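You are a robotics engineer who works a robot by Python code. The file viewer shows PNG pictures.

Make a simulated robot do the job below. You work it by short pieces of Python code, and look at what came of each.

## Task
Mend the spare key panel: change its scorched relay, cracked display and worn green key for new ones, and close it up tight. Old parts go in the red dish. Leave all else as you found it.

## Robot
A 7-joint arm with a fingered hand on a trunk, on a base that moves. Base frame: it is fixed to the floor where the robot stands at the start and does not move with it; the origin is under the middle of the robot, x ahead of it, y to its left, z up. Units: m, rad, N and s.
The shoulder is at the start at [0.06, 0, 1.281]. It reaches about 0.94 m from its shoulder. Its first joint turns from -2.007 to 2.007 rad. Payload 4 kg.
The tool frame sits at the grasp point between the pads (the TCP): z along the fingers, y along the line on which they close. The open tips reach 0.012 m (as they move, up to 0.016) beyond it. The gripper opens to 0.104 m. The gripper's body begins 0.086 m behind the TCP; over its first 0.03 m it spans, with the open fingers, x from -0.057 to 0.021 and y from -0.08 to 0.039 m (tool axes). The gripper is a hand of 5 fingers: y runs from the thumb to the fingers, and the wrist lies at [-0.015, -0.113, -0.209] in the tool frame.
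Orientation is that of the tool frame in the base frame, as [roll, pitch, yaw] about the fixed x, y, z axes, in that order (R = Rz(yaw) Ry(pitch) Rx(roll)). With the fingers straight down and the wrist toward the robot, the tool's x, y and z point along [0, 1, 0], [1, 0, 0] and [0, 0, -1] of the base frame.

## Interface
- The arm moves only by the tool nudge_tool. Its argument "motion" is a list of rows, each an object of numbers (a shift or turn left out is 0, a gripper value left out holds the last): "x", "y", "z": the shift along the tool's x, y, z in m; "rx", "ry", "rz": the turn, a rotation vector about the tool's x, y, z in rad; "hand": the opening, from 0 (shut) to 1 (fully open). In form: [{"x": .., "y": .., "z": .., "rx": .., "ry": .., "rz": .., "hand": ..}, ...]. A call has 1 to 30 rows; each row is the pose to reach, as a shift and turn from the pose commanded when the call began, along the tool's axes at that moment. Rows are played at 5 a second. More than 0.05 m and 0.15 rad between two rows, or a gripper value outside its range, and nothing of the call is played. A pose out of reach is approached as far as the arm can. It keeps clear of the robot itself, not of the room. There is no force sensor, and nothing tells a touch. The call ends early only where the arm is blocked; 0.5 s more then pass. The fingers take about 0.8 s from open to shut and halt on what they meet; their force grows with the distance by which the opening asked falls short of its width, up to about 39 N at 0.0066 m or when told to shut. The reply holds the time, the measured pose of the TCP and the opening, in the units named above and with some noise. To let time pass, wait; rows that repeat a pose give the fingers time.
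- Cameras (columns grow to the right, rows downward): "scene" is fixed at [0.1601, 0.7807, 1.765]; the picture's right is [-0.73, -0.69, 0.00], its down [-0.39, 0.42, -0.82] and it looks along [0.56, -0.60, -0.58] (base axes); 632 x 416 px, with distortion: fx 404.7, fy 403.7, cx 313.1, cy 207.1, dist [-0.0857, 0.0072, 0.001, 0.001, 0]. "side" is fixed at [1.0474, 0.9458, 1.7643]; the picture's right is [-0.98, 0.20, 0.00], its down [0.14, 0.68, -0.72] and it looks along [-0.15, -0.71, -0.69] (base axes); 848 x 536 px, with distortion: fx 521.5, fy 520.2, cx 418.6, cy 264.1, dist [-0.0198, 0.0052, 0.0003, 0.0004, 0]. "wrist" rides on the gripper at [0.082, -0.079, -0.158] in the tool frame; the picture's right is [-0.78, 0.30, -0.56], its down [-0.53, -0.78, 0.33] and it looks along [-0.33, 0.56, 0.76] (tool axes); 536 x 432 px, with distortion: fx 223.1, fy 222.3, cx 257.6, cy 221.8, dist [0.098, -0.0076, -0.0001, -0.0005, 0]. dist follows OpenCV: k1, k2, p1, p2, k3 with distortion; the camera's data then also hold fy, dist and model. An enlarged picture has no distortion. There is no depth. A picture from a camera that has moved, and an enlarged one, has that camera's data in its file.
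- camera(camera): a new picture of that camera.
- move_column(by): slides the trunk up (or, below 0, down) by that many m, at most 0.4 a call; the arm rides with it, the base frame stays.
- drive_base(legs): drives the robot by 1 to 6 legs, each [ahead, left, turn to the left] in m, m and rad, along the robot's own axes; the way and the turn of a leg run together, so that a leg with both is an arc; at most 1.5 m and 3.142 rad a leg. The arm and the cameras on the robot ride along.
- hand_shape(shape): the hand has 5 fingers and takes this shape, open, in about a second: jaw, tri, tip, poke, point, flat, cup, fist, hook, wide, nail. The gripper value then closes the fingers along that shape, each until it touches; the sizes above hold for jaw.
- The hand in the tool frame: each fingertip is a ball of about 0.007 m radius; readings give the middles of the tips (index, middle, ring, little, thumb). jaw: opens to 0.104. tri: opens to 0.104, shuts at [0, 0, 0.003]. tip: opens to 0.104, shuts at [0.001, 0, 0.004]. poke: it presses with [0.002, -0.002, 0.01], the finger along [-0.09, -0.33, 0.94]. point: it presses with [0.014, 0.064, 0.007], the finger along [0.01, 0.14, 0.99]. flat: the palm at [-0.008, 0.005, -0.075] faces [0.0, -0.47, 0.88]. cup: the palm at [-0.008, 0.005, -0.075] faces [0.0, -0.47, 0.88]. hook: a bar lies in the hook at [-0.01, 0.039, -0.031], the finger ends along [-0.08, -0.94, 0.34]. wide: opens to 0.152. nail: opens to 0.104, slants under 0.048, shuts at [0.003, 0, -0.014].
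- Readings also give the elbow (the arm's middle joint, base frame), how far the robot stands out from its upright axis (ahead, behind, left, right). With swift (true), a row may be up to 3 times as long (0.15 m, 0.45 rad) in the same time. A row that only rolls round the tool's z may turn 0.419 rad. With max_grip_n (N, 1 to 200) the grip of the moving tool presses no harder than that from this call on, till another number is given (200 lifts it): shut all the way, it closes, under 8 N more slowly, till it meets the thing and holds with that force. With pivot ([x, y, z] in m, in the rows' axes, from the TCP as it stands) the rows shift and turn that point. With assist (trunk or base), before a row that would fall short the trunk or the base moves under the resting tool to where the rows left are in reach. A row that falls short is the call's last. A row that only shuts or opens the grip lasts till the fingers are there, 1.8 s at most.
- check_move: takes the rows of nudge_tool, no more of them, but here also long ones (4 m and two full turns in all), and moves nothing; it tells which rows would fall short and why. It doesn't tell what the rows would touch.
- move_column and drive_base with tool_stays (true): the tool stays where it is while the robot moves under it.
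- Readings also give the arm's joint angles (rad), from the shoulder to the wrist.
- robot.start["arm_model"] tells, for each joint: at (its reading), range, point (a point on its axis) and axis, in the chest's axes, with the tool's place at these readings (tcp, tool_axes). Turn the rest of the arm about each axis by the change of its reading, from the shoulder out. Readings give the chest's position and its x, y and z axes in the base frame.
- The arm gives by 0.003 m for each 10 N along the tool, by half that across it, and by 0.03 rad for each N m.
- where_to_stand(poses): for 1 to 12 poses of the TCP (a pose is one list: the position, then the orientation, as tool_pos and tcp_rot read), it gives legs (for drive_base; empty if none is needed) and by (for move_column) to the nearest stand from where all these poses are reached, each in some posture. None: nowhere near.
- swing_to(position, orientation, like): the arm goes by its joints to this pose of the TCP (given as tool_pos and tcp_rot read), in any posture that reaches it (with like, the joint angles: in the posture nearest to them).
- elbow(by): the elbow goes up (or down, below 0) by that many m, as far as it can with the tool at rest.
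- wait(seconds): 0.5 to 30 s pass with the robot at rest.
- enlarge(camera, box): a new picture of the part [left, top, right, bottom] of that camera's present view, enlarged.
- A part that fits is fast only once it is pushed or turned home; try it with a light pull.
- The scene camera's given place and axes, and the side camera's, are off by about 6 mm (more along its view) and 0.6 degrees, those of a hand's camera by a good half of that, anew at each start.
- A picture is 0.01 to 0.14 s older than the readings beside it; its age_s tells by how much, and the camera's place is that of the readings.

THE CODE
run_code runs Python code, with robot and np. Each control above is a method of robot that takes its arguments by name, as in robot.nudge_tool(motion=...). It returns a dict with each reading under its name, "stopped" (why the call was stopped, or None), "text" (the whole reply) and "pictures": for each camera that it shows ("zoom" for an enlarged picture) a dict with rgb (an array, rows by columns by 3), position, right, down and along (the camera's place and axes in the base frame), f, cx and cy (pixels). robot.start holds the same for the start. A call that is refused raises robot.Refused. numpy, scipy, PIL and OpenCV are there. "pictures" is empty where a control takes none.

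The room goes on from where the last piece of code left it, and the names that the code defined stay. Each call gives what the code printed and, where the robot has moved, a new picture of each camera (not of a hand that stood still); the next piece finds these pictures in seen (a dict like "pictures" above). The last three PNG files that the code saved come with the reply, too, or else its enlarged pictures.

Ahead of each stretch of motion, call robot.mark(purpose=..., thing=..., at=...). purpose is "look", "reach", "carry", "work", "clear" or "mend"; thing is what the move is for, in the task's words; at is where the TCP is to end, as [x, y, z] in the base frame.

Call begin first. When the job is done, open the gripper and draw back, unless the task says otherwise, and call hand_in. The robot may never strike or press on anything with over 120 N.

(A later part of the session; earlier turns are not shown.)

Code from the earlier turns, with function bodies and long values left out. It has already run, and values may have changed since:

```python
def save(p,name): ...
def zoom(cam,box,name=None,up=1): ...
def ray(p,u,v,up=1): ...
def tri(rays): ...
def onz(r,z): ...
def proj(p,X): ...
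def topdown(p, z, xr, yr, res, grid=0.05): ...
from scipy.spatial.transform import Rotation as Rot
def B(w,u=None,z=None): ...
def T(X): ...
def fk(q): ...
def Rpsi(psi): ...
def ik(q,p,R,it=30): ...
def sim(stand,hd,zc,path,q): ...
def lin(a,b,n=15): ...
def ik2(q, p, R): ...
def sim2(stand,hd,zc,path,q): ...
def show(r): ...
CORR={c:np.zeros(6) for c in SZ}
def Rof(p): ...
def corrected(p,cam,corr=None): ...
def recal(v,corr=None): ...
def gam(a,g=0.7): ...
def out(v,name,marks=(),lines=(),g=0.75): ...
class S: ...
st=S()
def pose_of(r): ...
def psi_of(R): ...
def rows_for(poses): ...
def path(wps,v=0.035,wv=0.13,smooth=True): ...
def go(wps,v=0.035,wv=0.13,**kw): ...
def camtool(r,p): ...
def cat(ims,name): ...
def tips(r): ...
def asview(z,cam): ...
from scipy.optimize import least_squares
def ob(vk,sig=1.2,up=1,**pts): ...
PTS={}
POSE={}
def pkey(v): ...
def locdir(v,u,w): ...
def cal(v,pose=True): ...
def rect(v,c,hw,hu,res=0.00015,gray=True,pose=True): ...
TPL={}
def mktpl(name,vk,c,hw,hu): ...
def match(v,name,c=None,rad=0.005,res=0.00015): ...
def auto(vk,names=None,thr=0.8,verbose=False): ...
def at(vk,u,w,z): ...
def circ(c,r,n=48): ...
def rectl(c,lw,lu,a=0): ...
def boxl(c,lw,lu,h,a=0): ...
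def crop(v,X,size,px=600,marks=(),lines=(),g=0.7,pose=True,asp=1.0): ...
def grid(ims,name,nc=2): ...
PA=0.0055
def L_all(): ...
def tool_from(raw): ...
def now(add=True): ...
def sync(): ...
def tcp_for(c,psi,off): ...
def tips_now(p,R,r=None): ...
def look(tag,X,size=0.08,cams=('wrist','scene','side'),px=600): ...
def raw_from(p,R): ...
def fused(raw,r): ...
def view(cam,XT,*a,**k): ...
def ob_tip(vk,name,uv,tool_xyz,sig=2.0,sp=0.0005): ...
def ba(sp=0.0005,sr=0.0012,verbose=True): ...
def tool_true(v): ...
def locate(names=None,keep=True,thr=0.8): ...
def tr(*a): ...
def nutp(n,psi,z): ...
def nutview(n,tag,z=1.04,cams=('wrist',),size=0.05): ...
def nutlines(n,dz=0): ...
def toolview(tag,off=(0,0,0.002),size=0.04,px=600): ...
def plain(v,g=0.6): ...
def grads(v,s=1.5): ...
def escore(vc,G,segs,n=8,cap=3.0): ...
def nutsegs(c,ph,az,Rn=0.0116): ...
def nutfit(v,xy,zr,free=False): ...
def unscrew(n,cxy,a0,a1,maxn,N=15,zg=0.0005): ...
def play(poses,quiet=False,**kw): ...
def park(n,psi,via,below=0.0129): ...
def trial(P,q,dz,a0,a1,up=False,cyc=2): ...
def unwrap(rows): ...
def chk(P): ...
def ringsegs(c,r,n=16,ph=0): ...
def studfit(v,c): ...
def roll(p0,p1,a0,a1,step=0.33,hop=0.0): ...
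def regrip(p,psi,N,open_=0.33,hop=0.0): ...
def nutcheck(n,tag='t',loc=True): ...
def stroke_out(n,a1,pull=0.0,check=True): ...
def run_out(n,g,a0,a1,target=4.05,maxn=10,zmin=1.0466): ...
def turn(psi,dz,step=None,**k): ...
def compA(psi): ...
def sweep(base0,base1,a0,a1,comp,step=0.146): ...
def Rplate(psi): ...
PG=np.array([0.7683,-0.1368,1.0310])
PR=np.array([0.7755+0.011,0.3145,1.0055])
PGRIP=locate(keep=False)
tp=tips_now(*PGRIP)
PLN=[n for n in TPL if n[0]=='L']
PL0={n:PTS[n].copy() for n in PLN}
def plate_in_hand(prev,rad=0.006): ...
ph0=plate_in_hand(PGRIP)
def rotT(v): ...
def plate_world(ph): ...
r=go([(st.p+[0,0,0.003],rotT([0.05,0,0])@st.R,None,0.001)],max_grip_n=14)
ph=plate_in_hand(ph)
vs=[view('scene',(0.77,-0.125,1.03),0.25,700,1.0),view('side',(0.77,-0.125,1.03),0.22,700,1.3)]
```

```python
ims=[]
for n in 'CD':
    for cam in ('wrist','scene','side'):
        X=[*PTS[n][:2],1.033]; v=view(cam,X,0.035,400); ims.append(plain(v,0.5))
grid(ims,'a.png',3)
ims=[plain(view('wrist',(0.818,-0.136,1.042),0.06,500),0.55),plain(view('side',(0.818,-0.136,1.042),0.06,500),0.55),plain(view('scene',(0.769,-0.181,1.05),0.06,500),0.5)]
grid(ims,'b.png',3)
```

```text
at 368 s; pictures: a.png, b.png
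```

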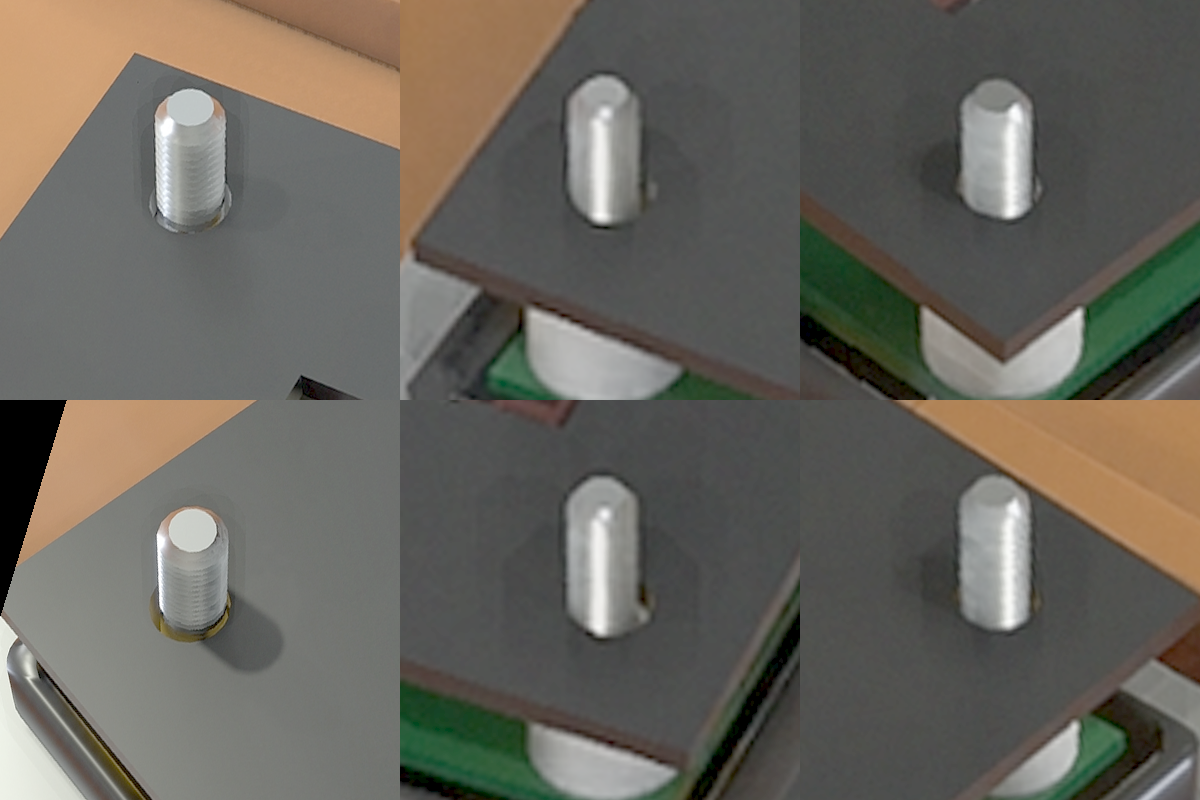

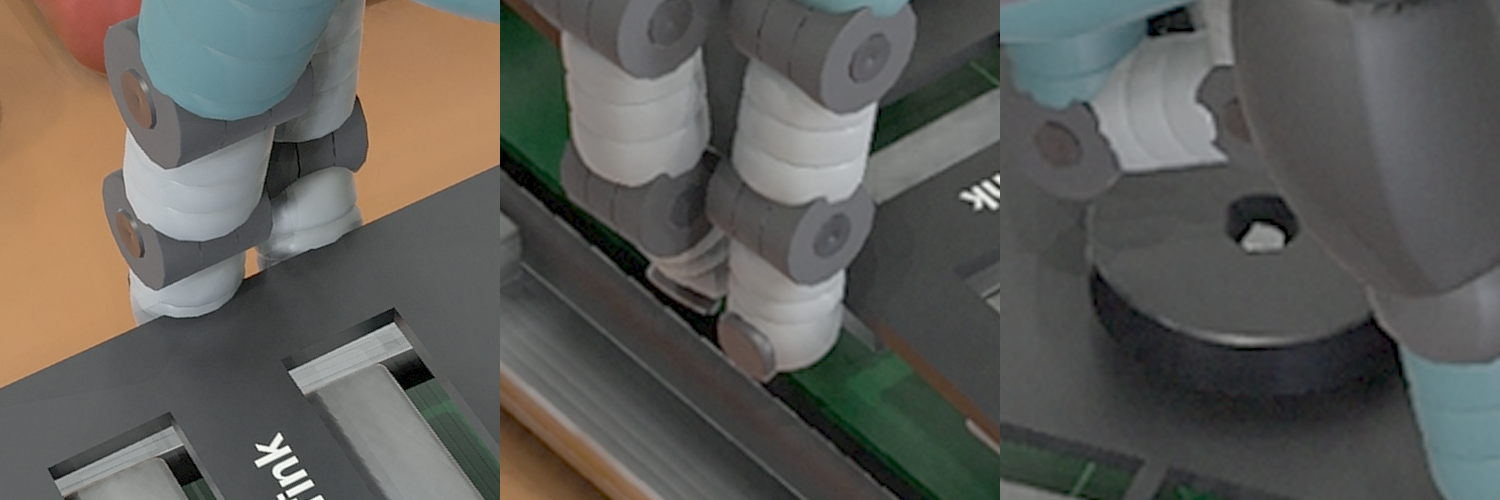

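```python
robot.mark(purpose='mend',thing='face plate',at=B(PG).tolist())
g=PG+[0.0007,0.0002,0]
r=go([(g+[0,0,0.008],Rplate(PA),None,0.001),(g+[0,0,0.004],Rplate(PA),None,0.001)]); print(r['fingertips'])
ph=plate_in_hand((ph[0],rotT([-0.07,0,0])@ph[1]),rad=0.008); plate_world(ph)
vs=[view('scene',(0.77,-0.125,1.03),0.25,600,1.0),view('side',(0.77,-0.125,1.03),0.22,600,1.3)]
cat([plain(v) for v in vs],'a.png')
```

```text
t=369.4 [ 0.7692 -0.1361  1.0355] psi 0.008 gap 0.0908 err mm [0.2 0.5 0.5] mrad [ 6. -3.  3.] 
[[0.0079, 0.05, 0.0048], [-0.0085, 0.0485, 0.0049], [-0.0245, -0.0037, -0.066], [-0.0367, -0.0044, -0.0707], [-0.001, -0.0528, 0.0028]]
   plate in hand: tool at [ 0.7698 -0.1363  1.0292] turn vs grip mrad [38.9 21.6  0.4] n 7 rms 0.06
   holes vs home mm {'A': [-0.5, 0.1, 10.7], 'B': [-0.5, 0.1, 8.9], 'C': [-0.2, -0.0, 1.9], 'D': [-0.2, -0.0, 0.1]}
at 369 s; pictures: scene, wrist, side, a.png
```

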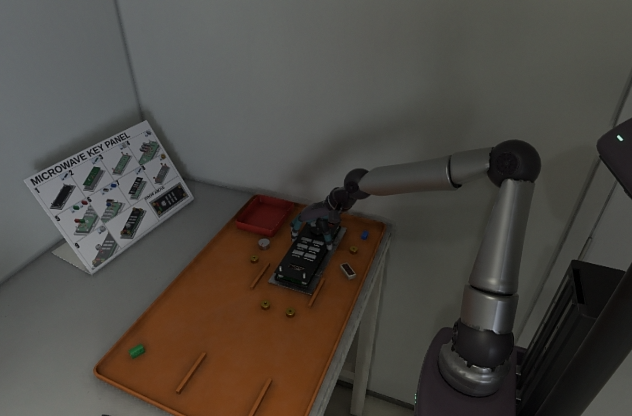

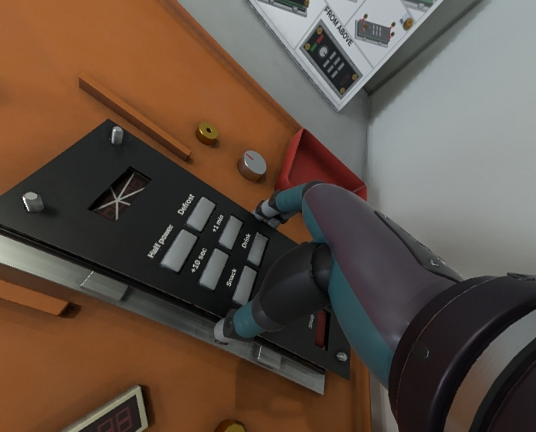

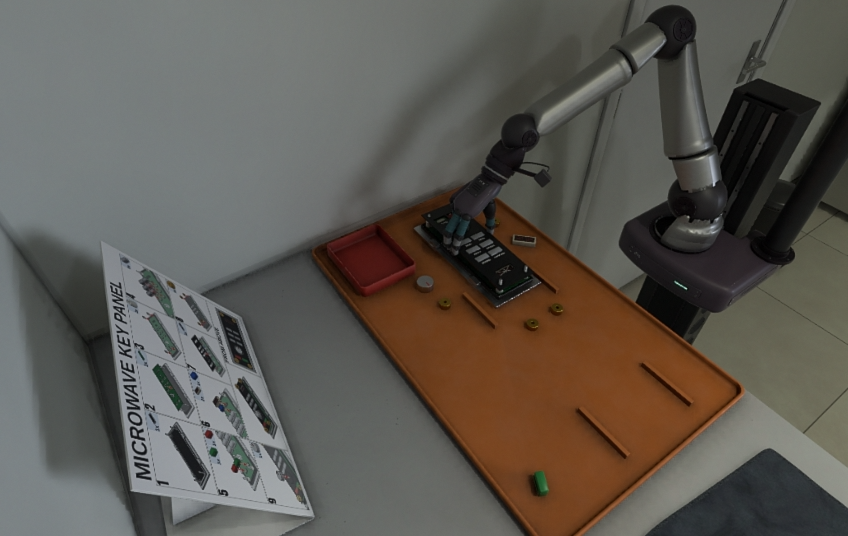

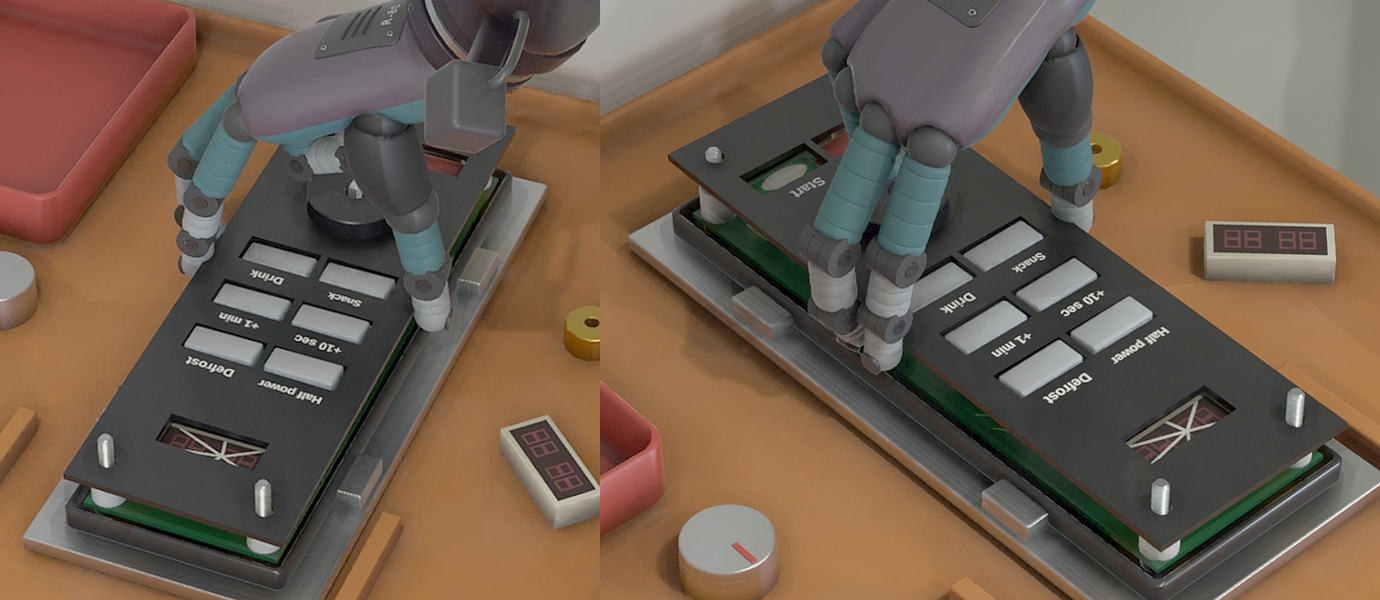

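```python
r=go([(g,Rplate(PA),None,0.002)],quiet=True)
play([(st.p,st.R,1.0)],quiet=True)
BOSS=np.array([0.7688,-0.1812])
PSB=-np.pi/2+PA
robot.mark(purpose='reach',thing='face plate',at=B(*BOSS,1.0425).tolist())
wps=[(g+[0,0,0.022],Rplate(PA),None,0.011),((0.769,-0.15,1.068),-0.3,0.9),((*BOSS,1.072),-1.3,0.56),((*BOSS,1.058),PSB,0.53,0.008)]
r=go(wps,wv=0.145); st.psi=PSB; print(r['fingertips'],r['joint angles'])
p,R=locate(keep=False) or now(); ph=plate_in_hand((p,R))
if ph: plate_world(ph)
ims=[]
for n in 'CDAB':
    X=[*PTS[n][:2],1.030]; cam='side' if n in 'AC' else 'scene'; v=view(cam,X,0.045,400); ims.append(crop(v,X,0.045,400,g=0.5,lines=[circ([*PTS[n][:2],1.0315],0.0035)]+[rectl((0.7686,-0.1254,1.0315),0.092,0.268,PA)]))
grid(ims,'a.png',4)
```

```text
t=375.0 [ 0.7693 -0.1806  1.0568] psi -1.565 gap 0.0544 err mm [ 0.5  0.6 -1.2] mrad [-2.  1.  1.] 
[[0.0088, 0.0341, 0.0042], [-0.0089, 0.0345, 0.0048], [-0.0249, -0.0066, -0.0548], [-0.0359, -0.0079, -0.062], [0.0002, -0.0353, 0.0033]] [0.574, 0.428, 0.354, 1.571, -0.867, 1.138, 1.674]
   located [ 0.7697 -0.1818  1.057 ] psi -1.5643 tilt [-0.0009 -0.0021] vs cmd mm [ 0.9 -0.6 -1. ] vs reading [ 0.4 -1.2  0.2] n 6 rms 0.2
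   plate in hand: tool at [ 0.7697 -0.1818  1.057 ] turn vs grip mrad [    9.3    14.9 -1571.2] n 6 rms 0.08
   holes vs home mm {'A': [-0.6, 0.3, -0.4], 'B': [-0.6, 0.3, -0.4], 'C': [-0.4, 0.3, -0.8], 'D': [-0.4, 0.3, -0.8]}
at 375 s; pictures: scene, wrist, side, a.png
```

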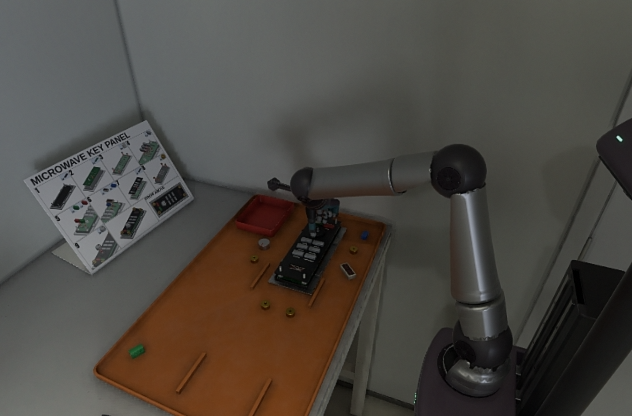

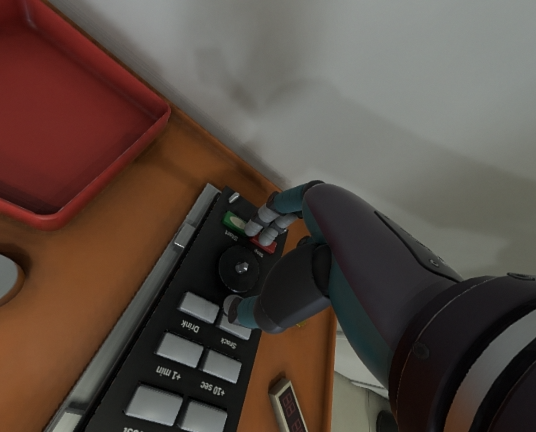

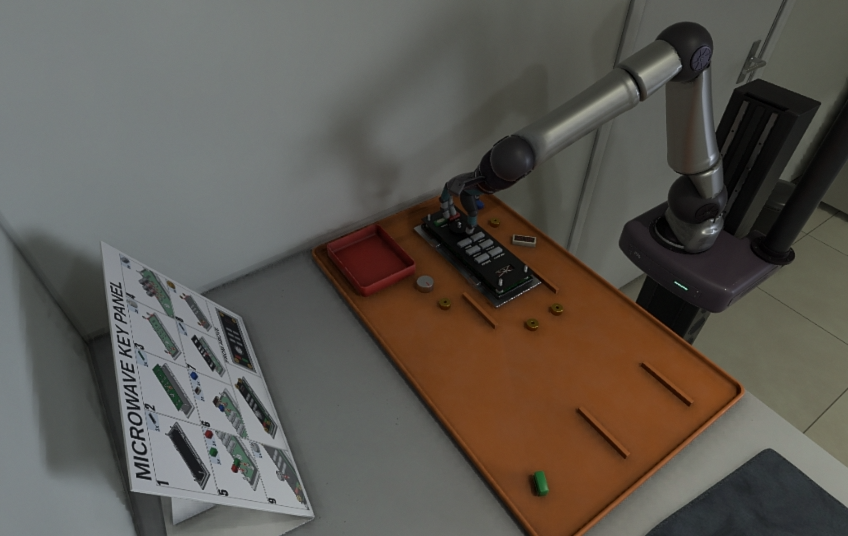

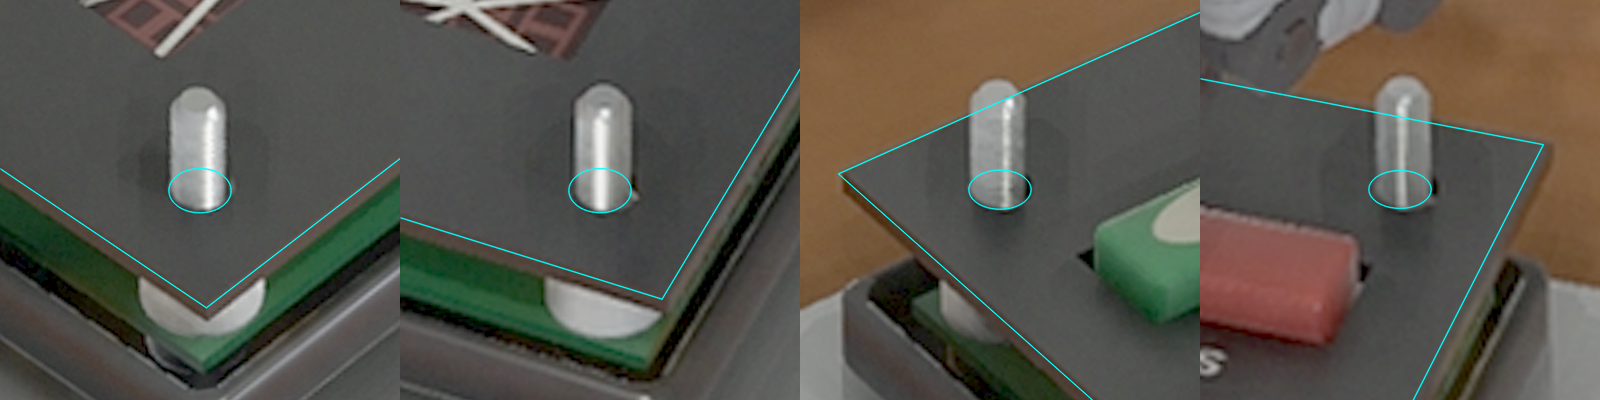

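```python
print(at('w2',612,425,1.0363),at('w2',561,425,1.0363))
bg=np.array([BOSS[0]-0.0006-0.0005+0.0004,BOSS[1]-0.0007,1.0423])
RB=lambda psi:Rpsi(psi)@Rot.from_rotvec([-0.012,0,0]).as_matrix()
r=go([(bg+[0,0,0.009],RB(PSB),0.445,0.004),(bg+[0,0,0.003],RB(PSB),None,0.003),(bg,RB(PSB),None,0.002)]); print(r['fingertips'])
robot.mark(purpose='work',thing='face plate',at=B(bg+[0,0,0.04]).tolist())
r=play([(st.p,st.R,0.0)],max_grip_n=12); print(r['fingertips'])
PGRIP=locate(keep=False); ph=plate_in_hand(PGRIP); plate_world(ph); tp=tips_now(*PGRIP); print(tp)
X=[*BOSS,1.038]; vs=look('p2',X,0.09,px=600)
grid([crop(w,X,0.09,550,marks=tp,g=0.55) for w in vs],'a.png',3)
```

```text
[ 0.7849 -0.1459  1.0363] [ 0.7845 -0.1326  1.0363]
t=376.6 [ 0.7681 -0.1802  1.0444] psi -1.560 gap 0.0465 err mm [-0.   1.7  2.1] mrad [ 1. -2.  6.] 
[[0.0092, 0.0299, 0.004], [-0.009, 0.0302, 0.0042], [-0.0249, -0.0066, -0.0548], [-0.0359, -0.0079, -0.062], [0.0006, -0.03, 0.003]]
t=377.6 [ 0.7675 -0.1805  1.0444] psi -1.564 gap 0.0322 err mm [-0.6  1.4  2.1] mrad [ 1. -3.  2.] 
[[0.0093, 0.0254, 0.0042], [-0.0089, 0.021, 0.0038], [-0.0249, -0.0066, -0.0548], [-0.0372, -0.0083, -0.0616], [-0.001, -0.0254, 0.0031]]
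   located [ 0.7663 -0.1835  1.0429] psi -1.5635 tilt [ 0.0025 -0.0096] vs cmd mm [-1.8 -1.6  0.6] vs reading [-1.2 -2.9 -1.5] n 5 rms 0.1
   plate in hand: tool at [ 0.7663 -0.1835  1.0429] turn vs grip mrad [-0.1  1.5  0.2] n 5 rms 0.03
   holes vs home mm {'A': [0.7, 0.1, -0.3], 'B': [0.7, 0.1, -0.4], 'C': [0.9, 0.1, -0.3], 'D': [0.9, 0.1, -0.4]}
[[ 0.7758 -0.2088  1.039 ]
 [ 0.7575 -0.2046  1.0393]
 [ 0.7651 -0.1581  1.0396]]
at 378 s; pictures: scene, wrist, side, a.png
```

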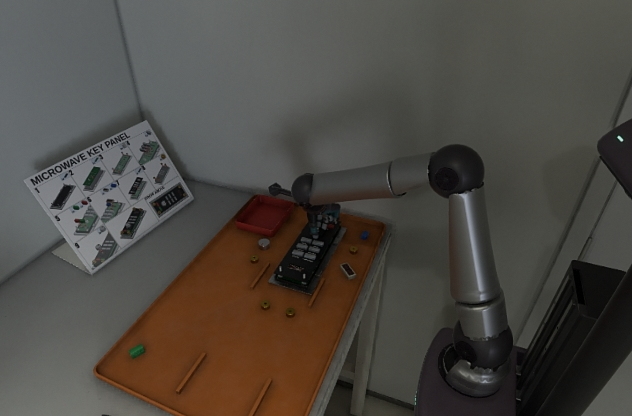

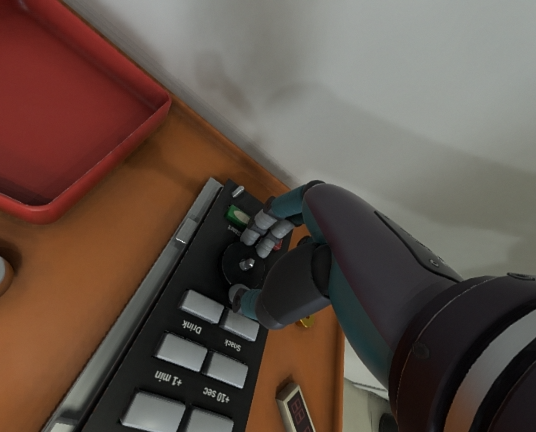

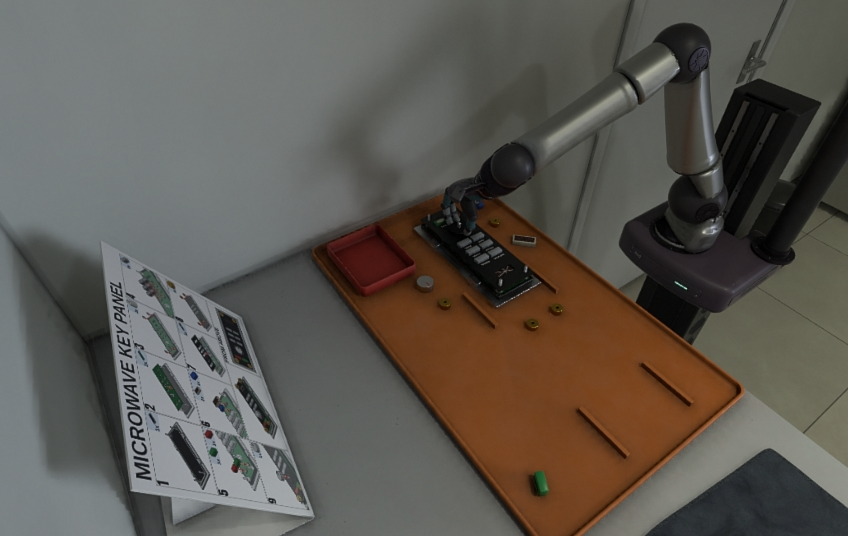

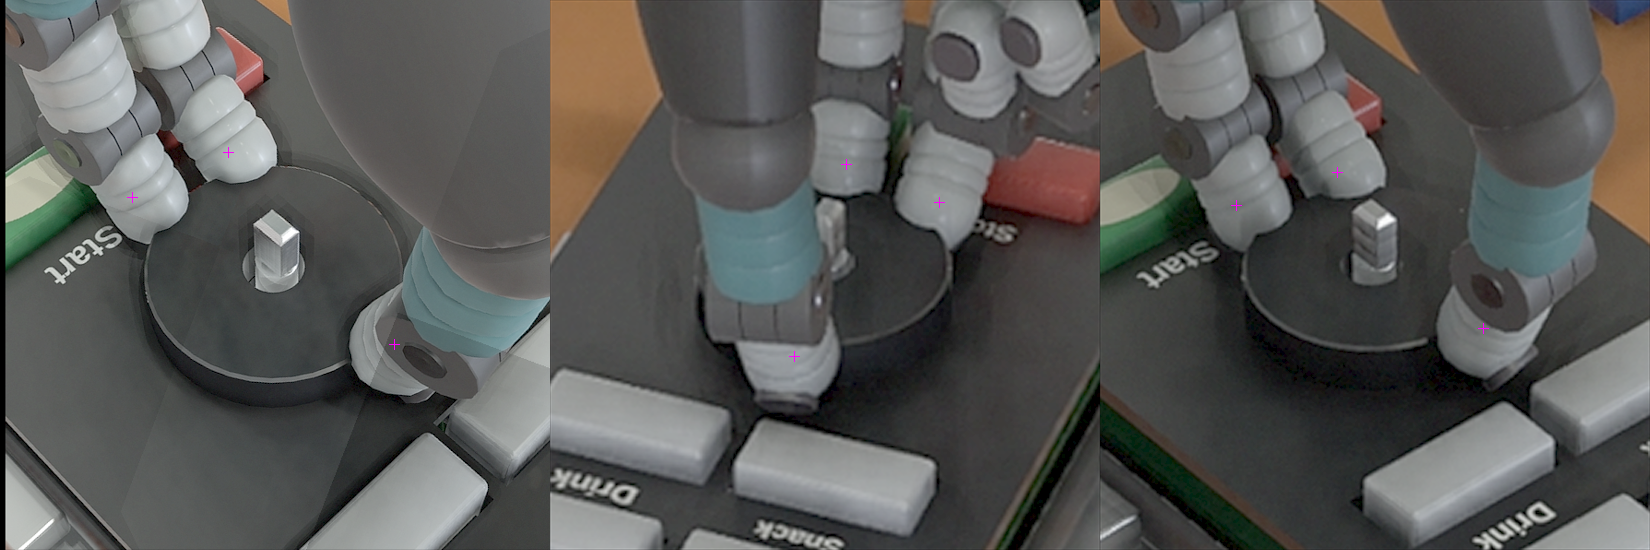

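```python
r=go([(bg+[-0.001,0,0.0015],RB(PSB),None,0.001),(bg+[-0.001,0,0.006],RB(PSB),None,0.0015)]); print(r['fingertips'])
ph=plate_in_hand(ph); plate_world(ph)
vs=[view('side',(0.77,-0.125,1.03),0.22,600,1.3),view('wrist',[*BOSS,1.042],0.09,600)]
cat([plain(v) for v in vs],'a.png')
```

```text
t=379.2 [ 0.7655 -0.1812  1.0481] psi -1.560 gap 0.0269 err mm [-1.6  0.7 -0.2] mrad [ 2. -1.  6.] 
[[0.0079, 0.0174, 0.0034], [-0.0092, 0.0198, 0.0037], [-0.0251, -0.0047, -0.0654], [-0.0361, -0.0067, -0.0702], [0.0, -0.0188, 0.0017]]
   plate in hand: tool at [ 0.7664 -0.1838  1.0471] turn vs grip mrad [1.4 2.7 1.9] n 5 rms 0.07
   holes vs home mm {'A': [-0.2, 2.1, 0.8], 'B': [-0.2, 2.1, 0.7], 'C': [-0.2, 2.1, 0.9], 'D': [-0.2, 2.1, 0.8]}
at 379 s; pictures: scene, wrist, side, a.png
```

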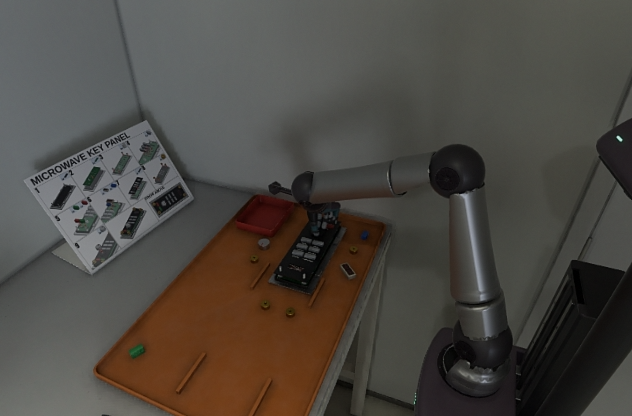

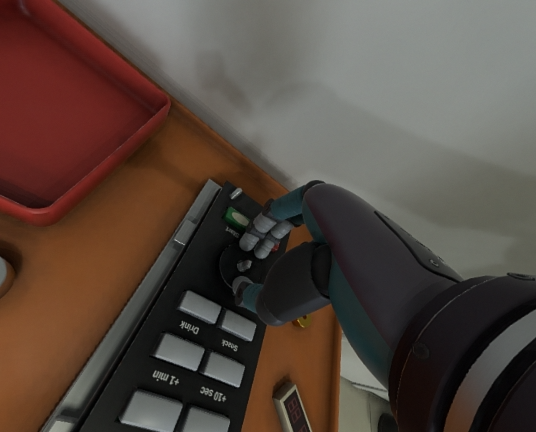

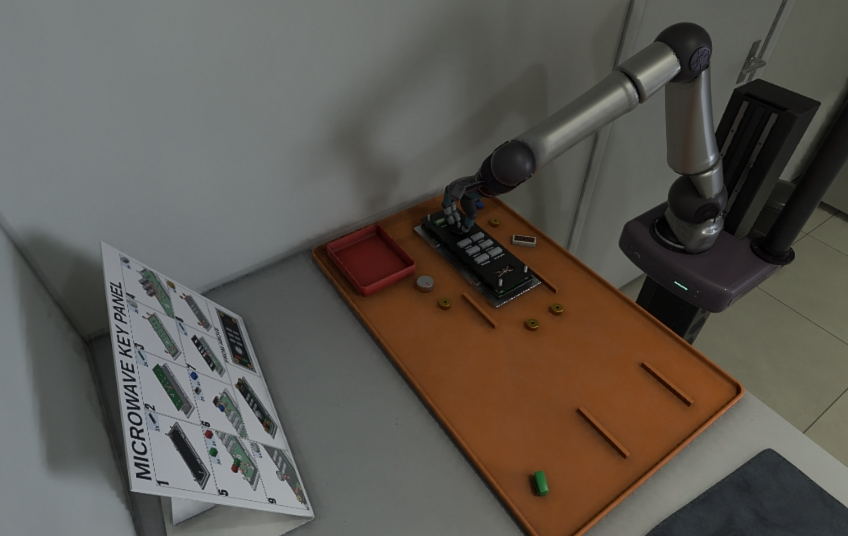

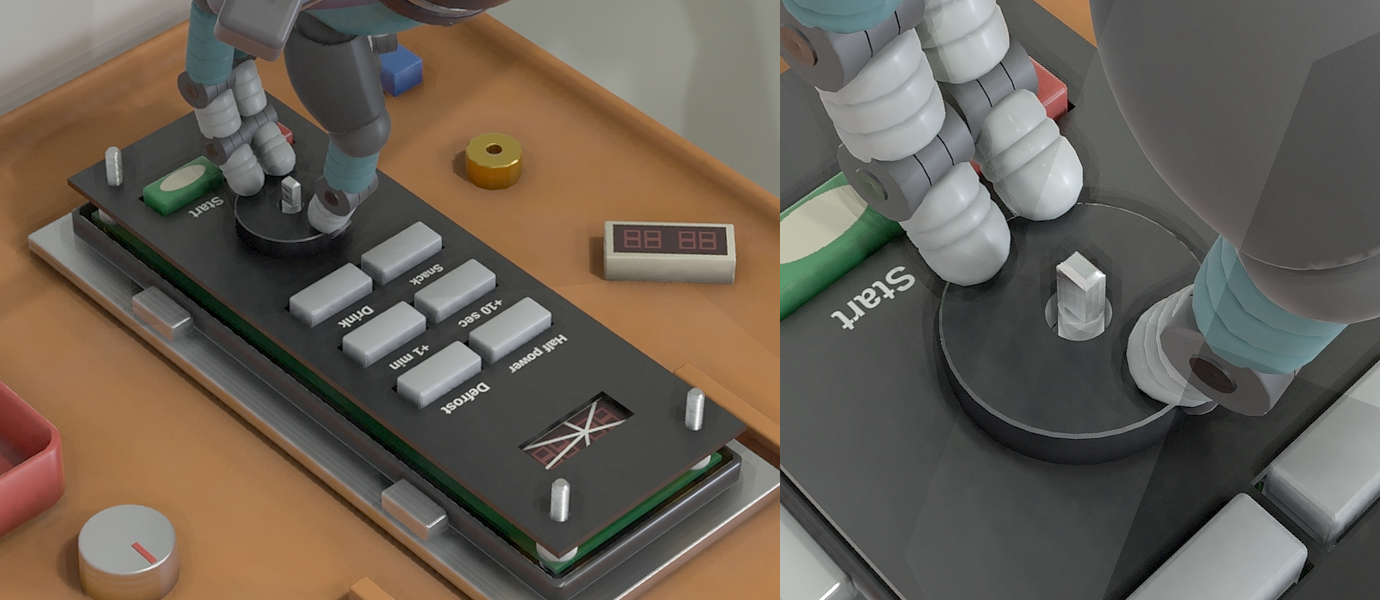

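```python
def Rplate(psi): return Rpsi(psi)@Rot.from_rotvec([-0.008,0.10,0]).as_matrix()
PG=np.array([0.7687,-0.1258,1.0340])
robot.mark(purpose='mend',thing='face plate',at=B(PG).tolist())
go([(st.p+[0,0,0.004],st.R,0.4),(st.p+[0,0,0.024],st.R,0.6)],quiet=True)
r=robot.hand_shape(shape='jaw'); st.hand=1.0; st.last=r; print(r['fingertips'])
r=go([((0.7687,-0.135,1.068),Rplate(-0.15),1.0),(PG+[0,0,0.016],Rplate(PA),1.0,0.012)],wv=0.145); st.psi=PA; print(r['fingertips'],r['joint angles'])
p,R=locate(keep=False); ph=plate_in_hand((p,R)); plate_world(ph)
def tips_all(p,R): return np.array([p+T(R@np.array(t)) for t in st.last['fingertips']])
print(tips_all(p,R))
vs=look('t2',PG,0.14,cams=('side',),px=600)
grid([crop(w,PG,0.14,600,marks=tips_all(p,R)) for w in vs],'a.png',1)
```

```text
[[0.0075, 0.0567, 0.0029], [-0.0106, 0.0585, 0.0043], [-0.0277, 0.0517, 0.002], [-0.0431, 0.0474, -0.015], [0.0001, -0.0592, 0.0024]]
t=384.1 [ 0.7695 -0.1252  1.0498] psi 0.008 gap 0.0987 err mm [ 0.8  0.6 -0.2] mrad [ 0. -1.  3.] 
[[0.0059, 0.0568, 0.003], [-0.0106, 0.0585, 0.0043], [-0.0271, 0.0603, 0.0], [-0.0427, 0.0563, -0.0188], [0.0001, -0.0592, 0.0024]] [1.454, 0.529, 1.126, 1.758, -0.159, 0.579, -0.391]
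   located [ 0.7689 -0.1252  1.0488] psi 0.0062 tilt [0.0079 0.1001] vs cmd mm [ 0.2  0.6 -1.2] vs reading [-0.6  0.1 -1. ] n 8 rms 0.9
   plate in hand: tool at [ 0.7688 -0.1251  1.0489] turn vs grip mrad [  80.   -75.5 1570.3] n 7 rms 0.04
   holes vs home mm {'A': [0.4, 0.3, 0.8], 'B': [0.4, 0.3, 0.8], 'C': [0.6, 0.3, 0.5], 'D': [0.6, 0.3, 0.4]}
[[ 0.8257 -0.1186  1.0469]
 [ 0.8275 -0.1349  1.044 ]
 [ 0.8294 -0.1517  1.0466]
 [ 0.8253 -0.1692  1.0637]
 [ 0.7097 -0.1252  1.0459]]
at 384 s; pictures: scene, wrist, side, a.png
```

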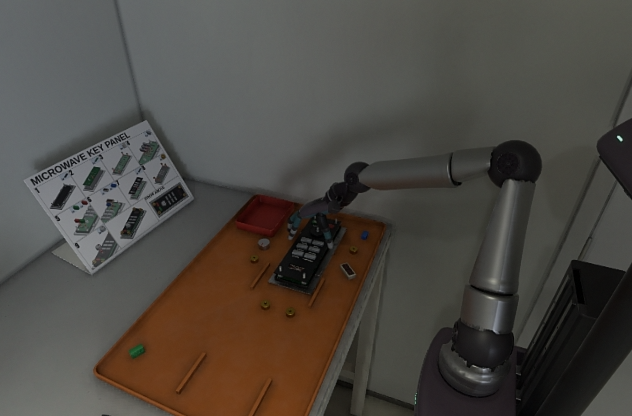

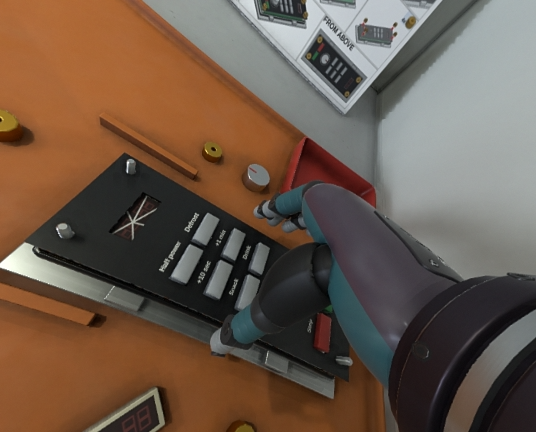

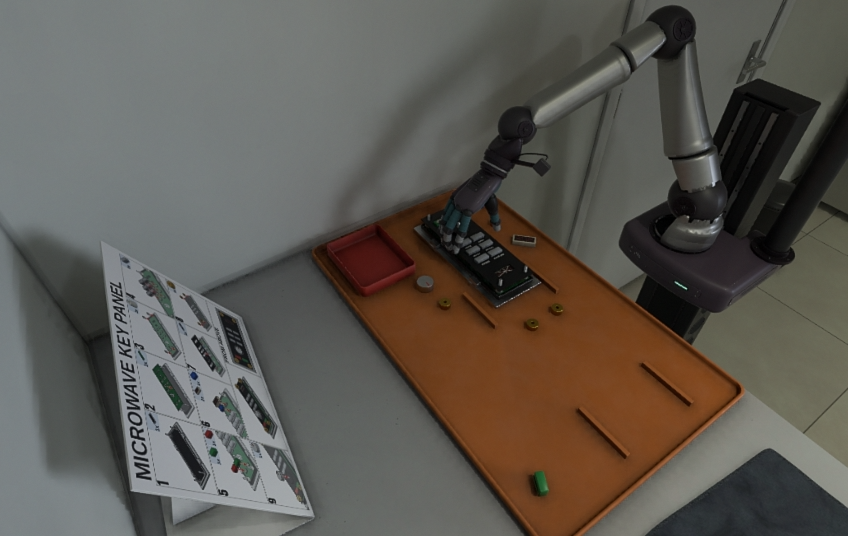

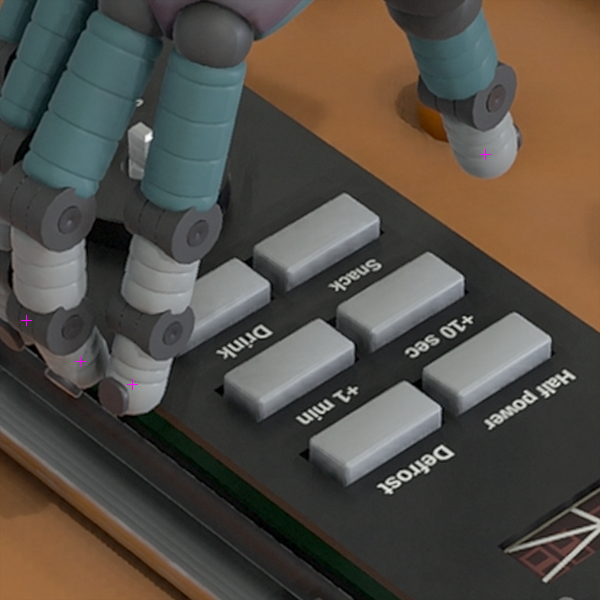

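```python
PG=np.array([0.7682,-0.1262,1.0337])
r=go([(PG+[0,0,0.004],Rplate(PA),None,0.008),(PG,Rplate(PA),None,0.004)],quiet=True)
robot.mark(purpose='work',thing='face plate',at=B(PG+[0,0,0.04]).tolist())
r=play([(st.p,st.R,0.76)],max_grip_n=15); print(r['fingertips'])
ACTIVE=PLN
PGRIP=locate(keep=False); ph=plate_in_hand(PGRIP); plate_world(ph); print(tips_all(*ph))
def studgap(cams=('wrist',),ns='CD',z=1.0315):
    return [crop(view(cam,[*PTS[n][:2],z+0.003],0.03,350),[*PTS[n][:2],z+0.003],0.024,350,g=0.5) for cam in cams for n in ns]
grid(studgap(('wrist','scene'))+[plain(view('side',(0.818,-0.136,1.036),0.06,350),0.55)],'a.png',5)
```

```text
t=386.2 [ 0.7685 -0.1264  1.0333] psi 0.006 gap 0.0918 err mm [ 0.3 -0.2 -0.4] mrad [ 0. -3.  1.] 
[[0.0066, 0.0513, 0.0045], [-0.0109, 0.0505, 0.0048], [-0.0276, 0.0506, 0.0004], [-0.0425, 0.0482, -0.0145], [-0.0003, -0.0498, 0.0037]]
   located [ 0.7696 -0.1257  1.0324] psi 0.0049 tilt [0.0105 0.1009] vs cmd mm [ 1.4  0.5 -1.3] vs reading [ 1.1  0.8 -0.9] n 7 rms 0.1
   plate in hand: tool at [ 0.7696 -0.1257  1.0325] turn vs grip mrad [ 1.3 -0.2  0.2] n 7 rms 0.05
   holes vs home mm {'A': [-0.6, -0.4, 0.4], 'B': [-0.6, -0.4, 0.4], 'C': [-0.7, -0.4, -0.1], 'D': [-0.7, -0.4, -0.1]}
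[[ 0.8209 -0.1184  1.0292]
 [ 0.8202 -0.1358  1.0271]
 [ 0.8203 -0.1528  1.0298]
 [ 0.8179 -0.1692  1.0431]
 [ 0.7198 -0.1258  1.0282]]
at 386 s; pictures: scene, wrist, side, a.png
```

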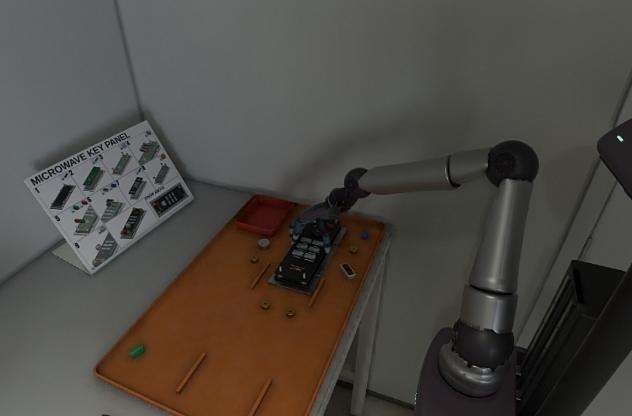

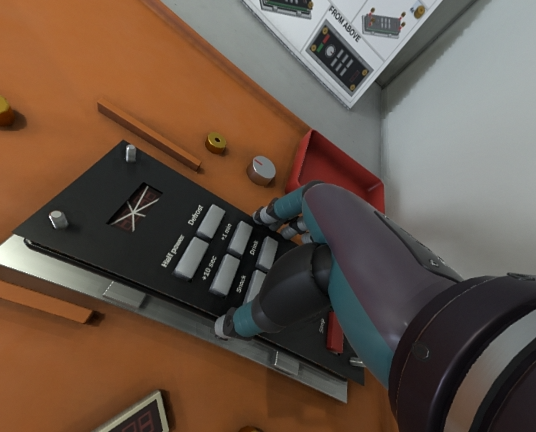

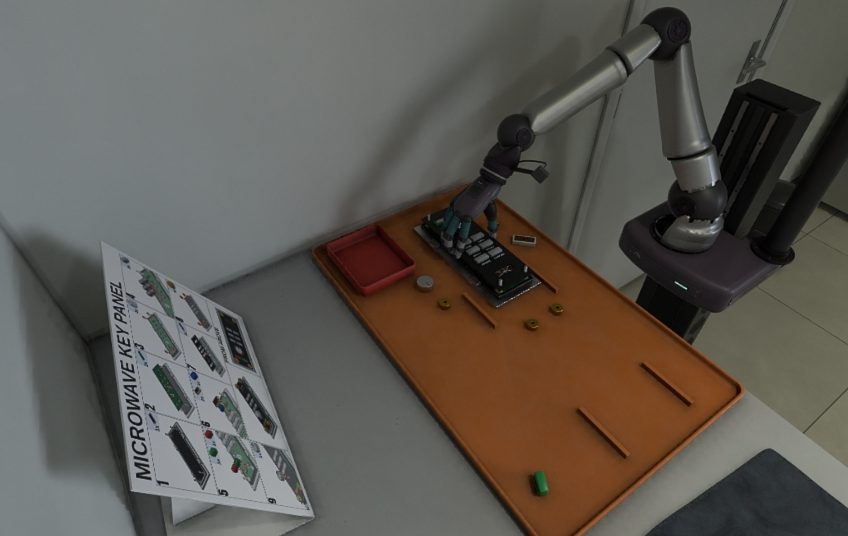

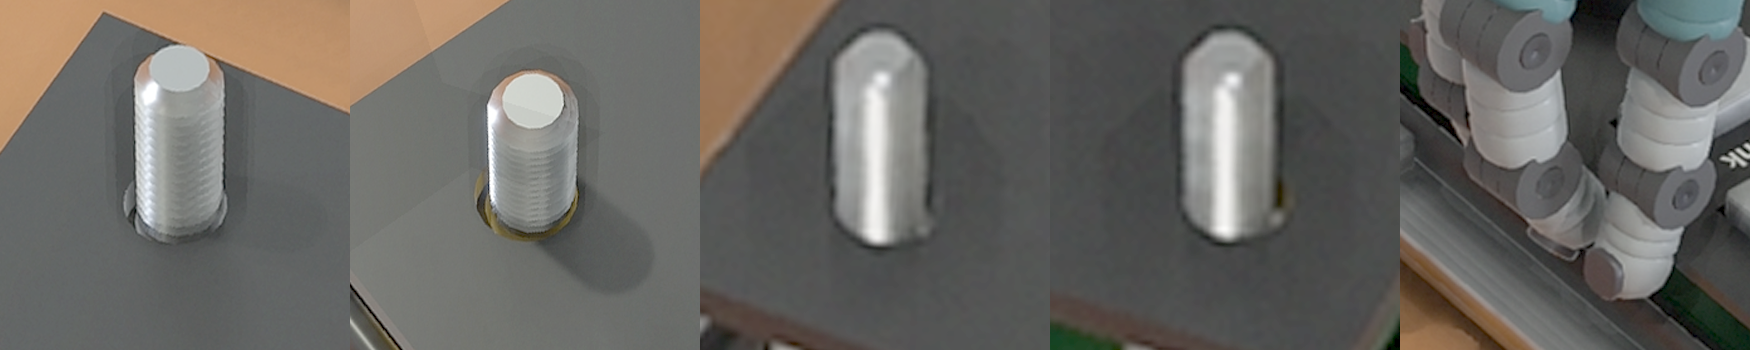

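```python
r=go([(PG+[0.0009,0,0.001],Rplate(PA),None,0.001),(PG+[0.0009,0,0.006],Rplate(PA),None,0.0013)]); print(r['fingertips'])
ph=plate_in_hand(ph); o=plate_world(ph)
grid(studgap(('wrist','scene'),z=o['C'][2]),'a.png',4)
```

```text
t=387.9 [ 0.7691 -0.1259  1.039 ] psi 0.006 gap 0.091 err mm [ 0.   0.3 -0.7] mrad [ 1. -1.  1.] 
[[0.0063, 0.05, 0.005], [-0.0109, 0.0505, 0.0048], [-0.0276, 0.0506, 0.0004], [-0.0425, 0.0482, -0.0145], [-0.0003, -0.0498, 0.0037]]
   plate in hand: tool at [ 0.7697 -0.1256  1.0329] turn vs grip mrad [27.9 -8.8  2.8] n 7 rms 0.09
   holes vs home mm {'A': [-0.6, -0.5, 8.9], 'B': [-0.6, -0.3, 9.6], 'C': [-0.1, -0.6, 1.9], 'D': [-0.1, -0.4, 2.6]}
at 388 s; pictures: scene, wrist, side, a.png
```

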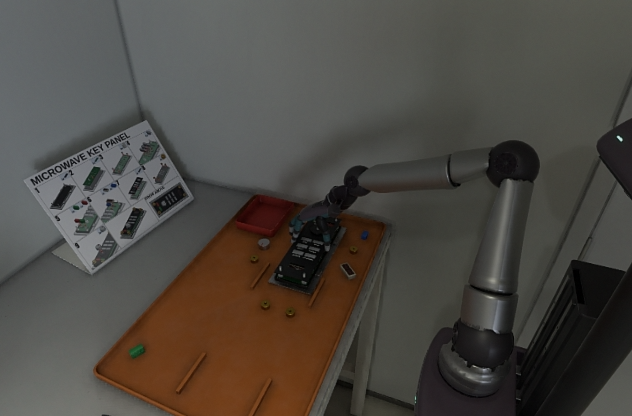

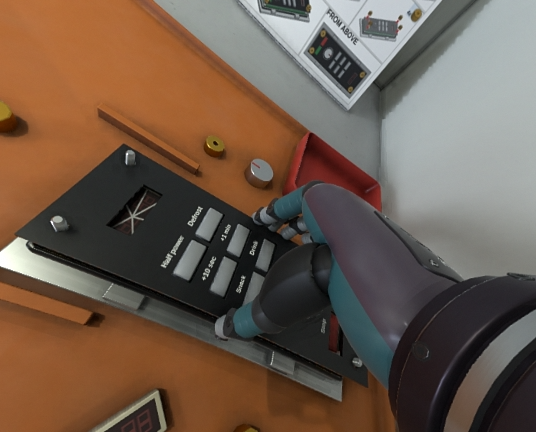

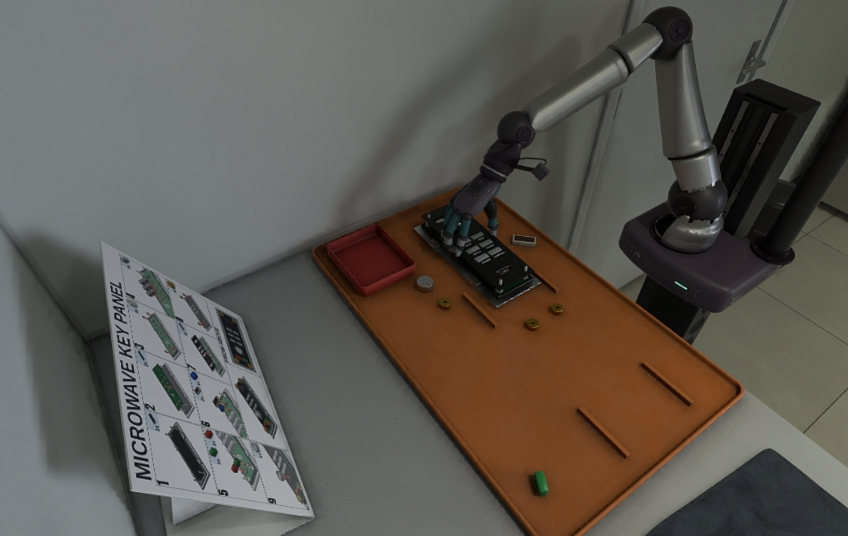

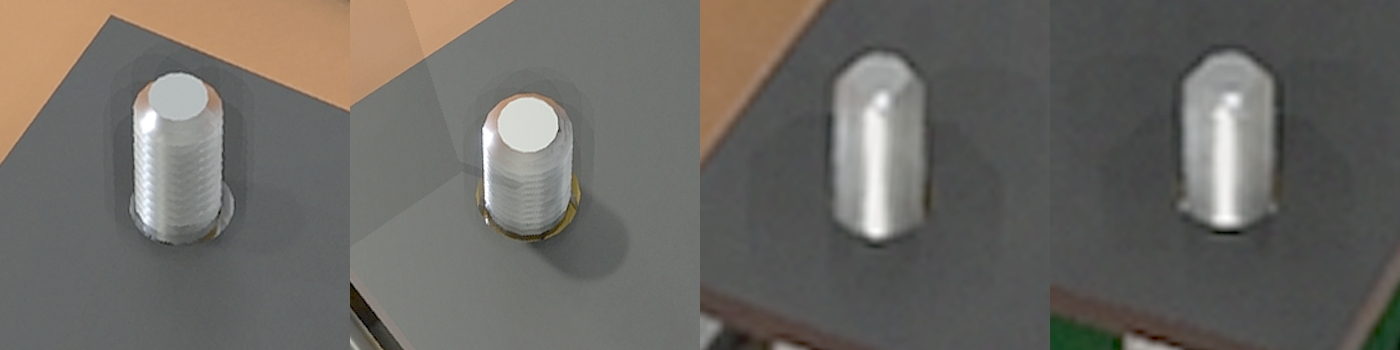

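```python
Rl=rotT([0.028,0,0])@Rplate(PA)
r=go([(PG+[0.0011,0.0002,0.012],Rl,None,0.0015)]); print(r['fingertips'])
ph=plate_in_hand(ph); o=plate_world(ph)
grid(studgap(('wrist','scene'),z=o['C'][2]),'a.png',4)
```

```text
t=389.2 [ 0.7685 -0.1253  1.0443] psi 0.005 gap 0.091 err mm [-0.8  0.7 -1.4] mrad [-4.  2.  0.] 
[[0.0067, 0.0494, 0.005], [-0.0109, 0.0505, 0.0048], [-0.0276, 0.0506, 0.0004], [-0.0425, 0.0482, -0.0145], [-0.0003, -0.0498, 0.0037]]
   plate in hand: tool at [ 0.7697 -0.1259  1.0331] turn vs grip mrad [ 53.5 -14.4   1. ] n 7 rms 0.08
   holes vs home mm {'A': [-0.9, 0.3, 14.2], 'B': [-0.9, 0.4, 15.5], 'C': [-0.8, 0.2, 6.7], 'D': [-0.8, 0.3, 8.0]}
at 389 s; pictures: scene, wrist, side, a.png
```

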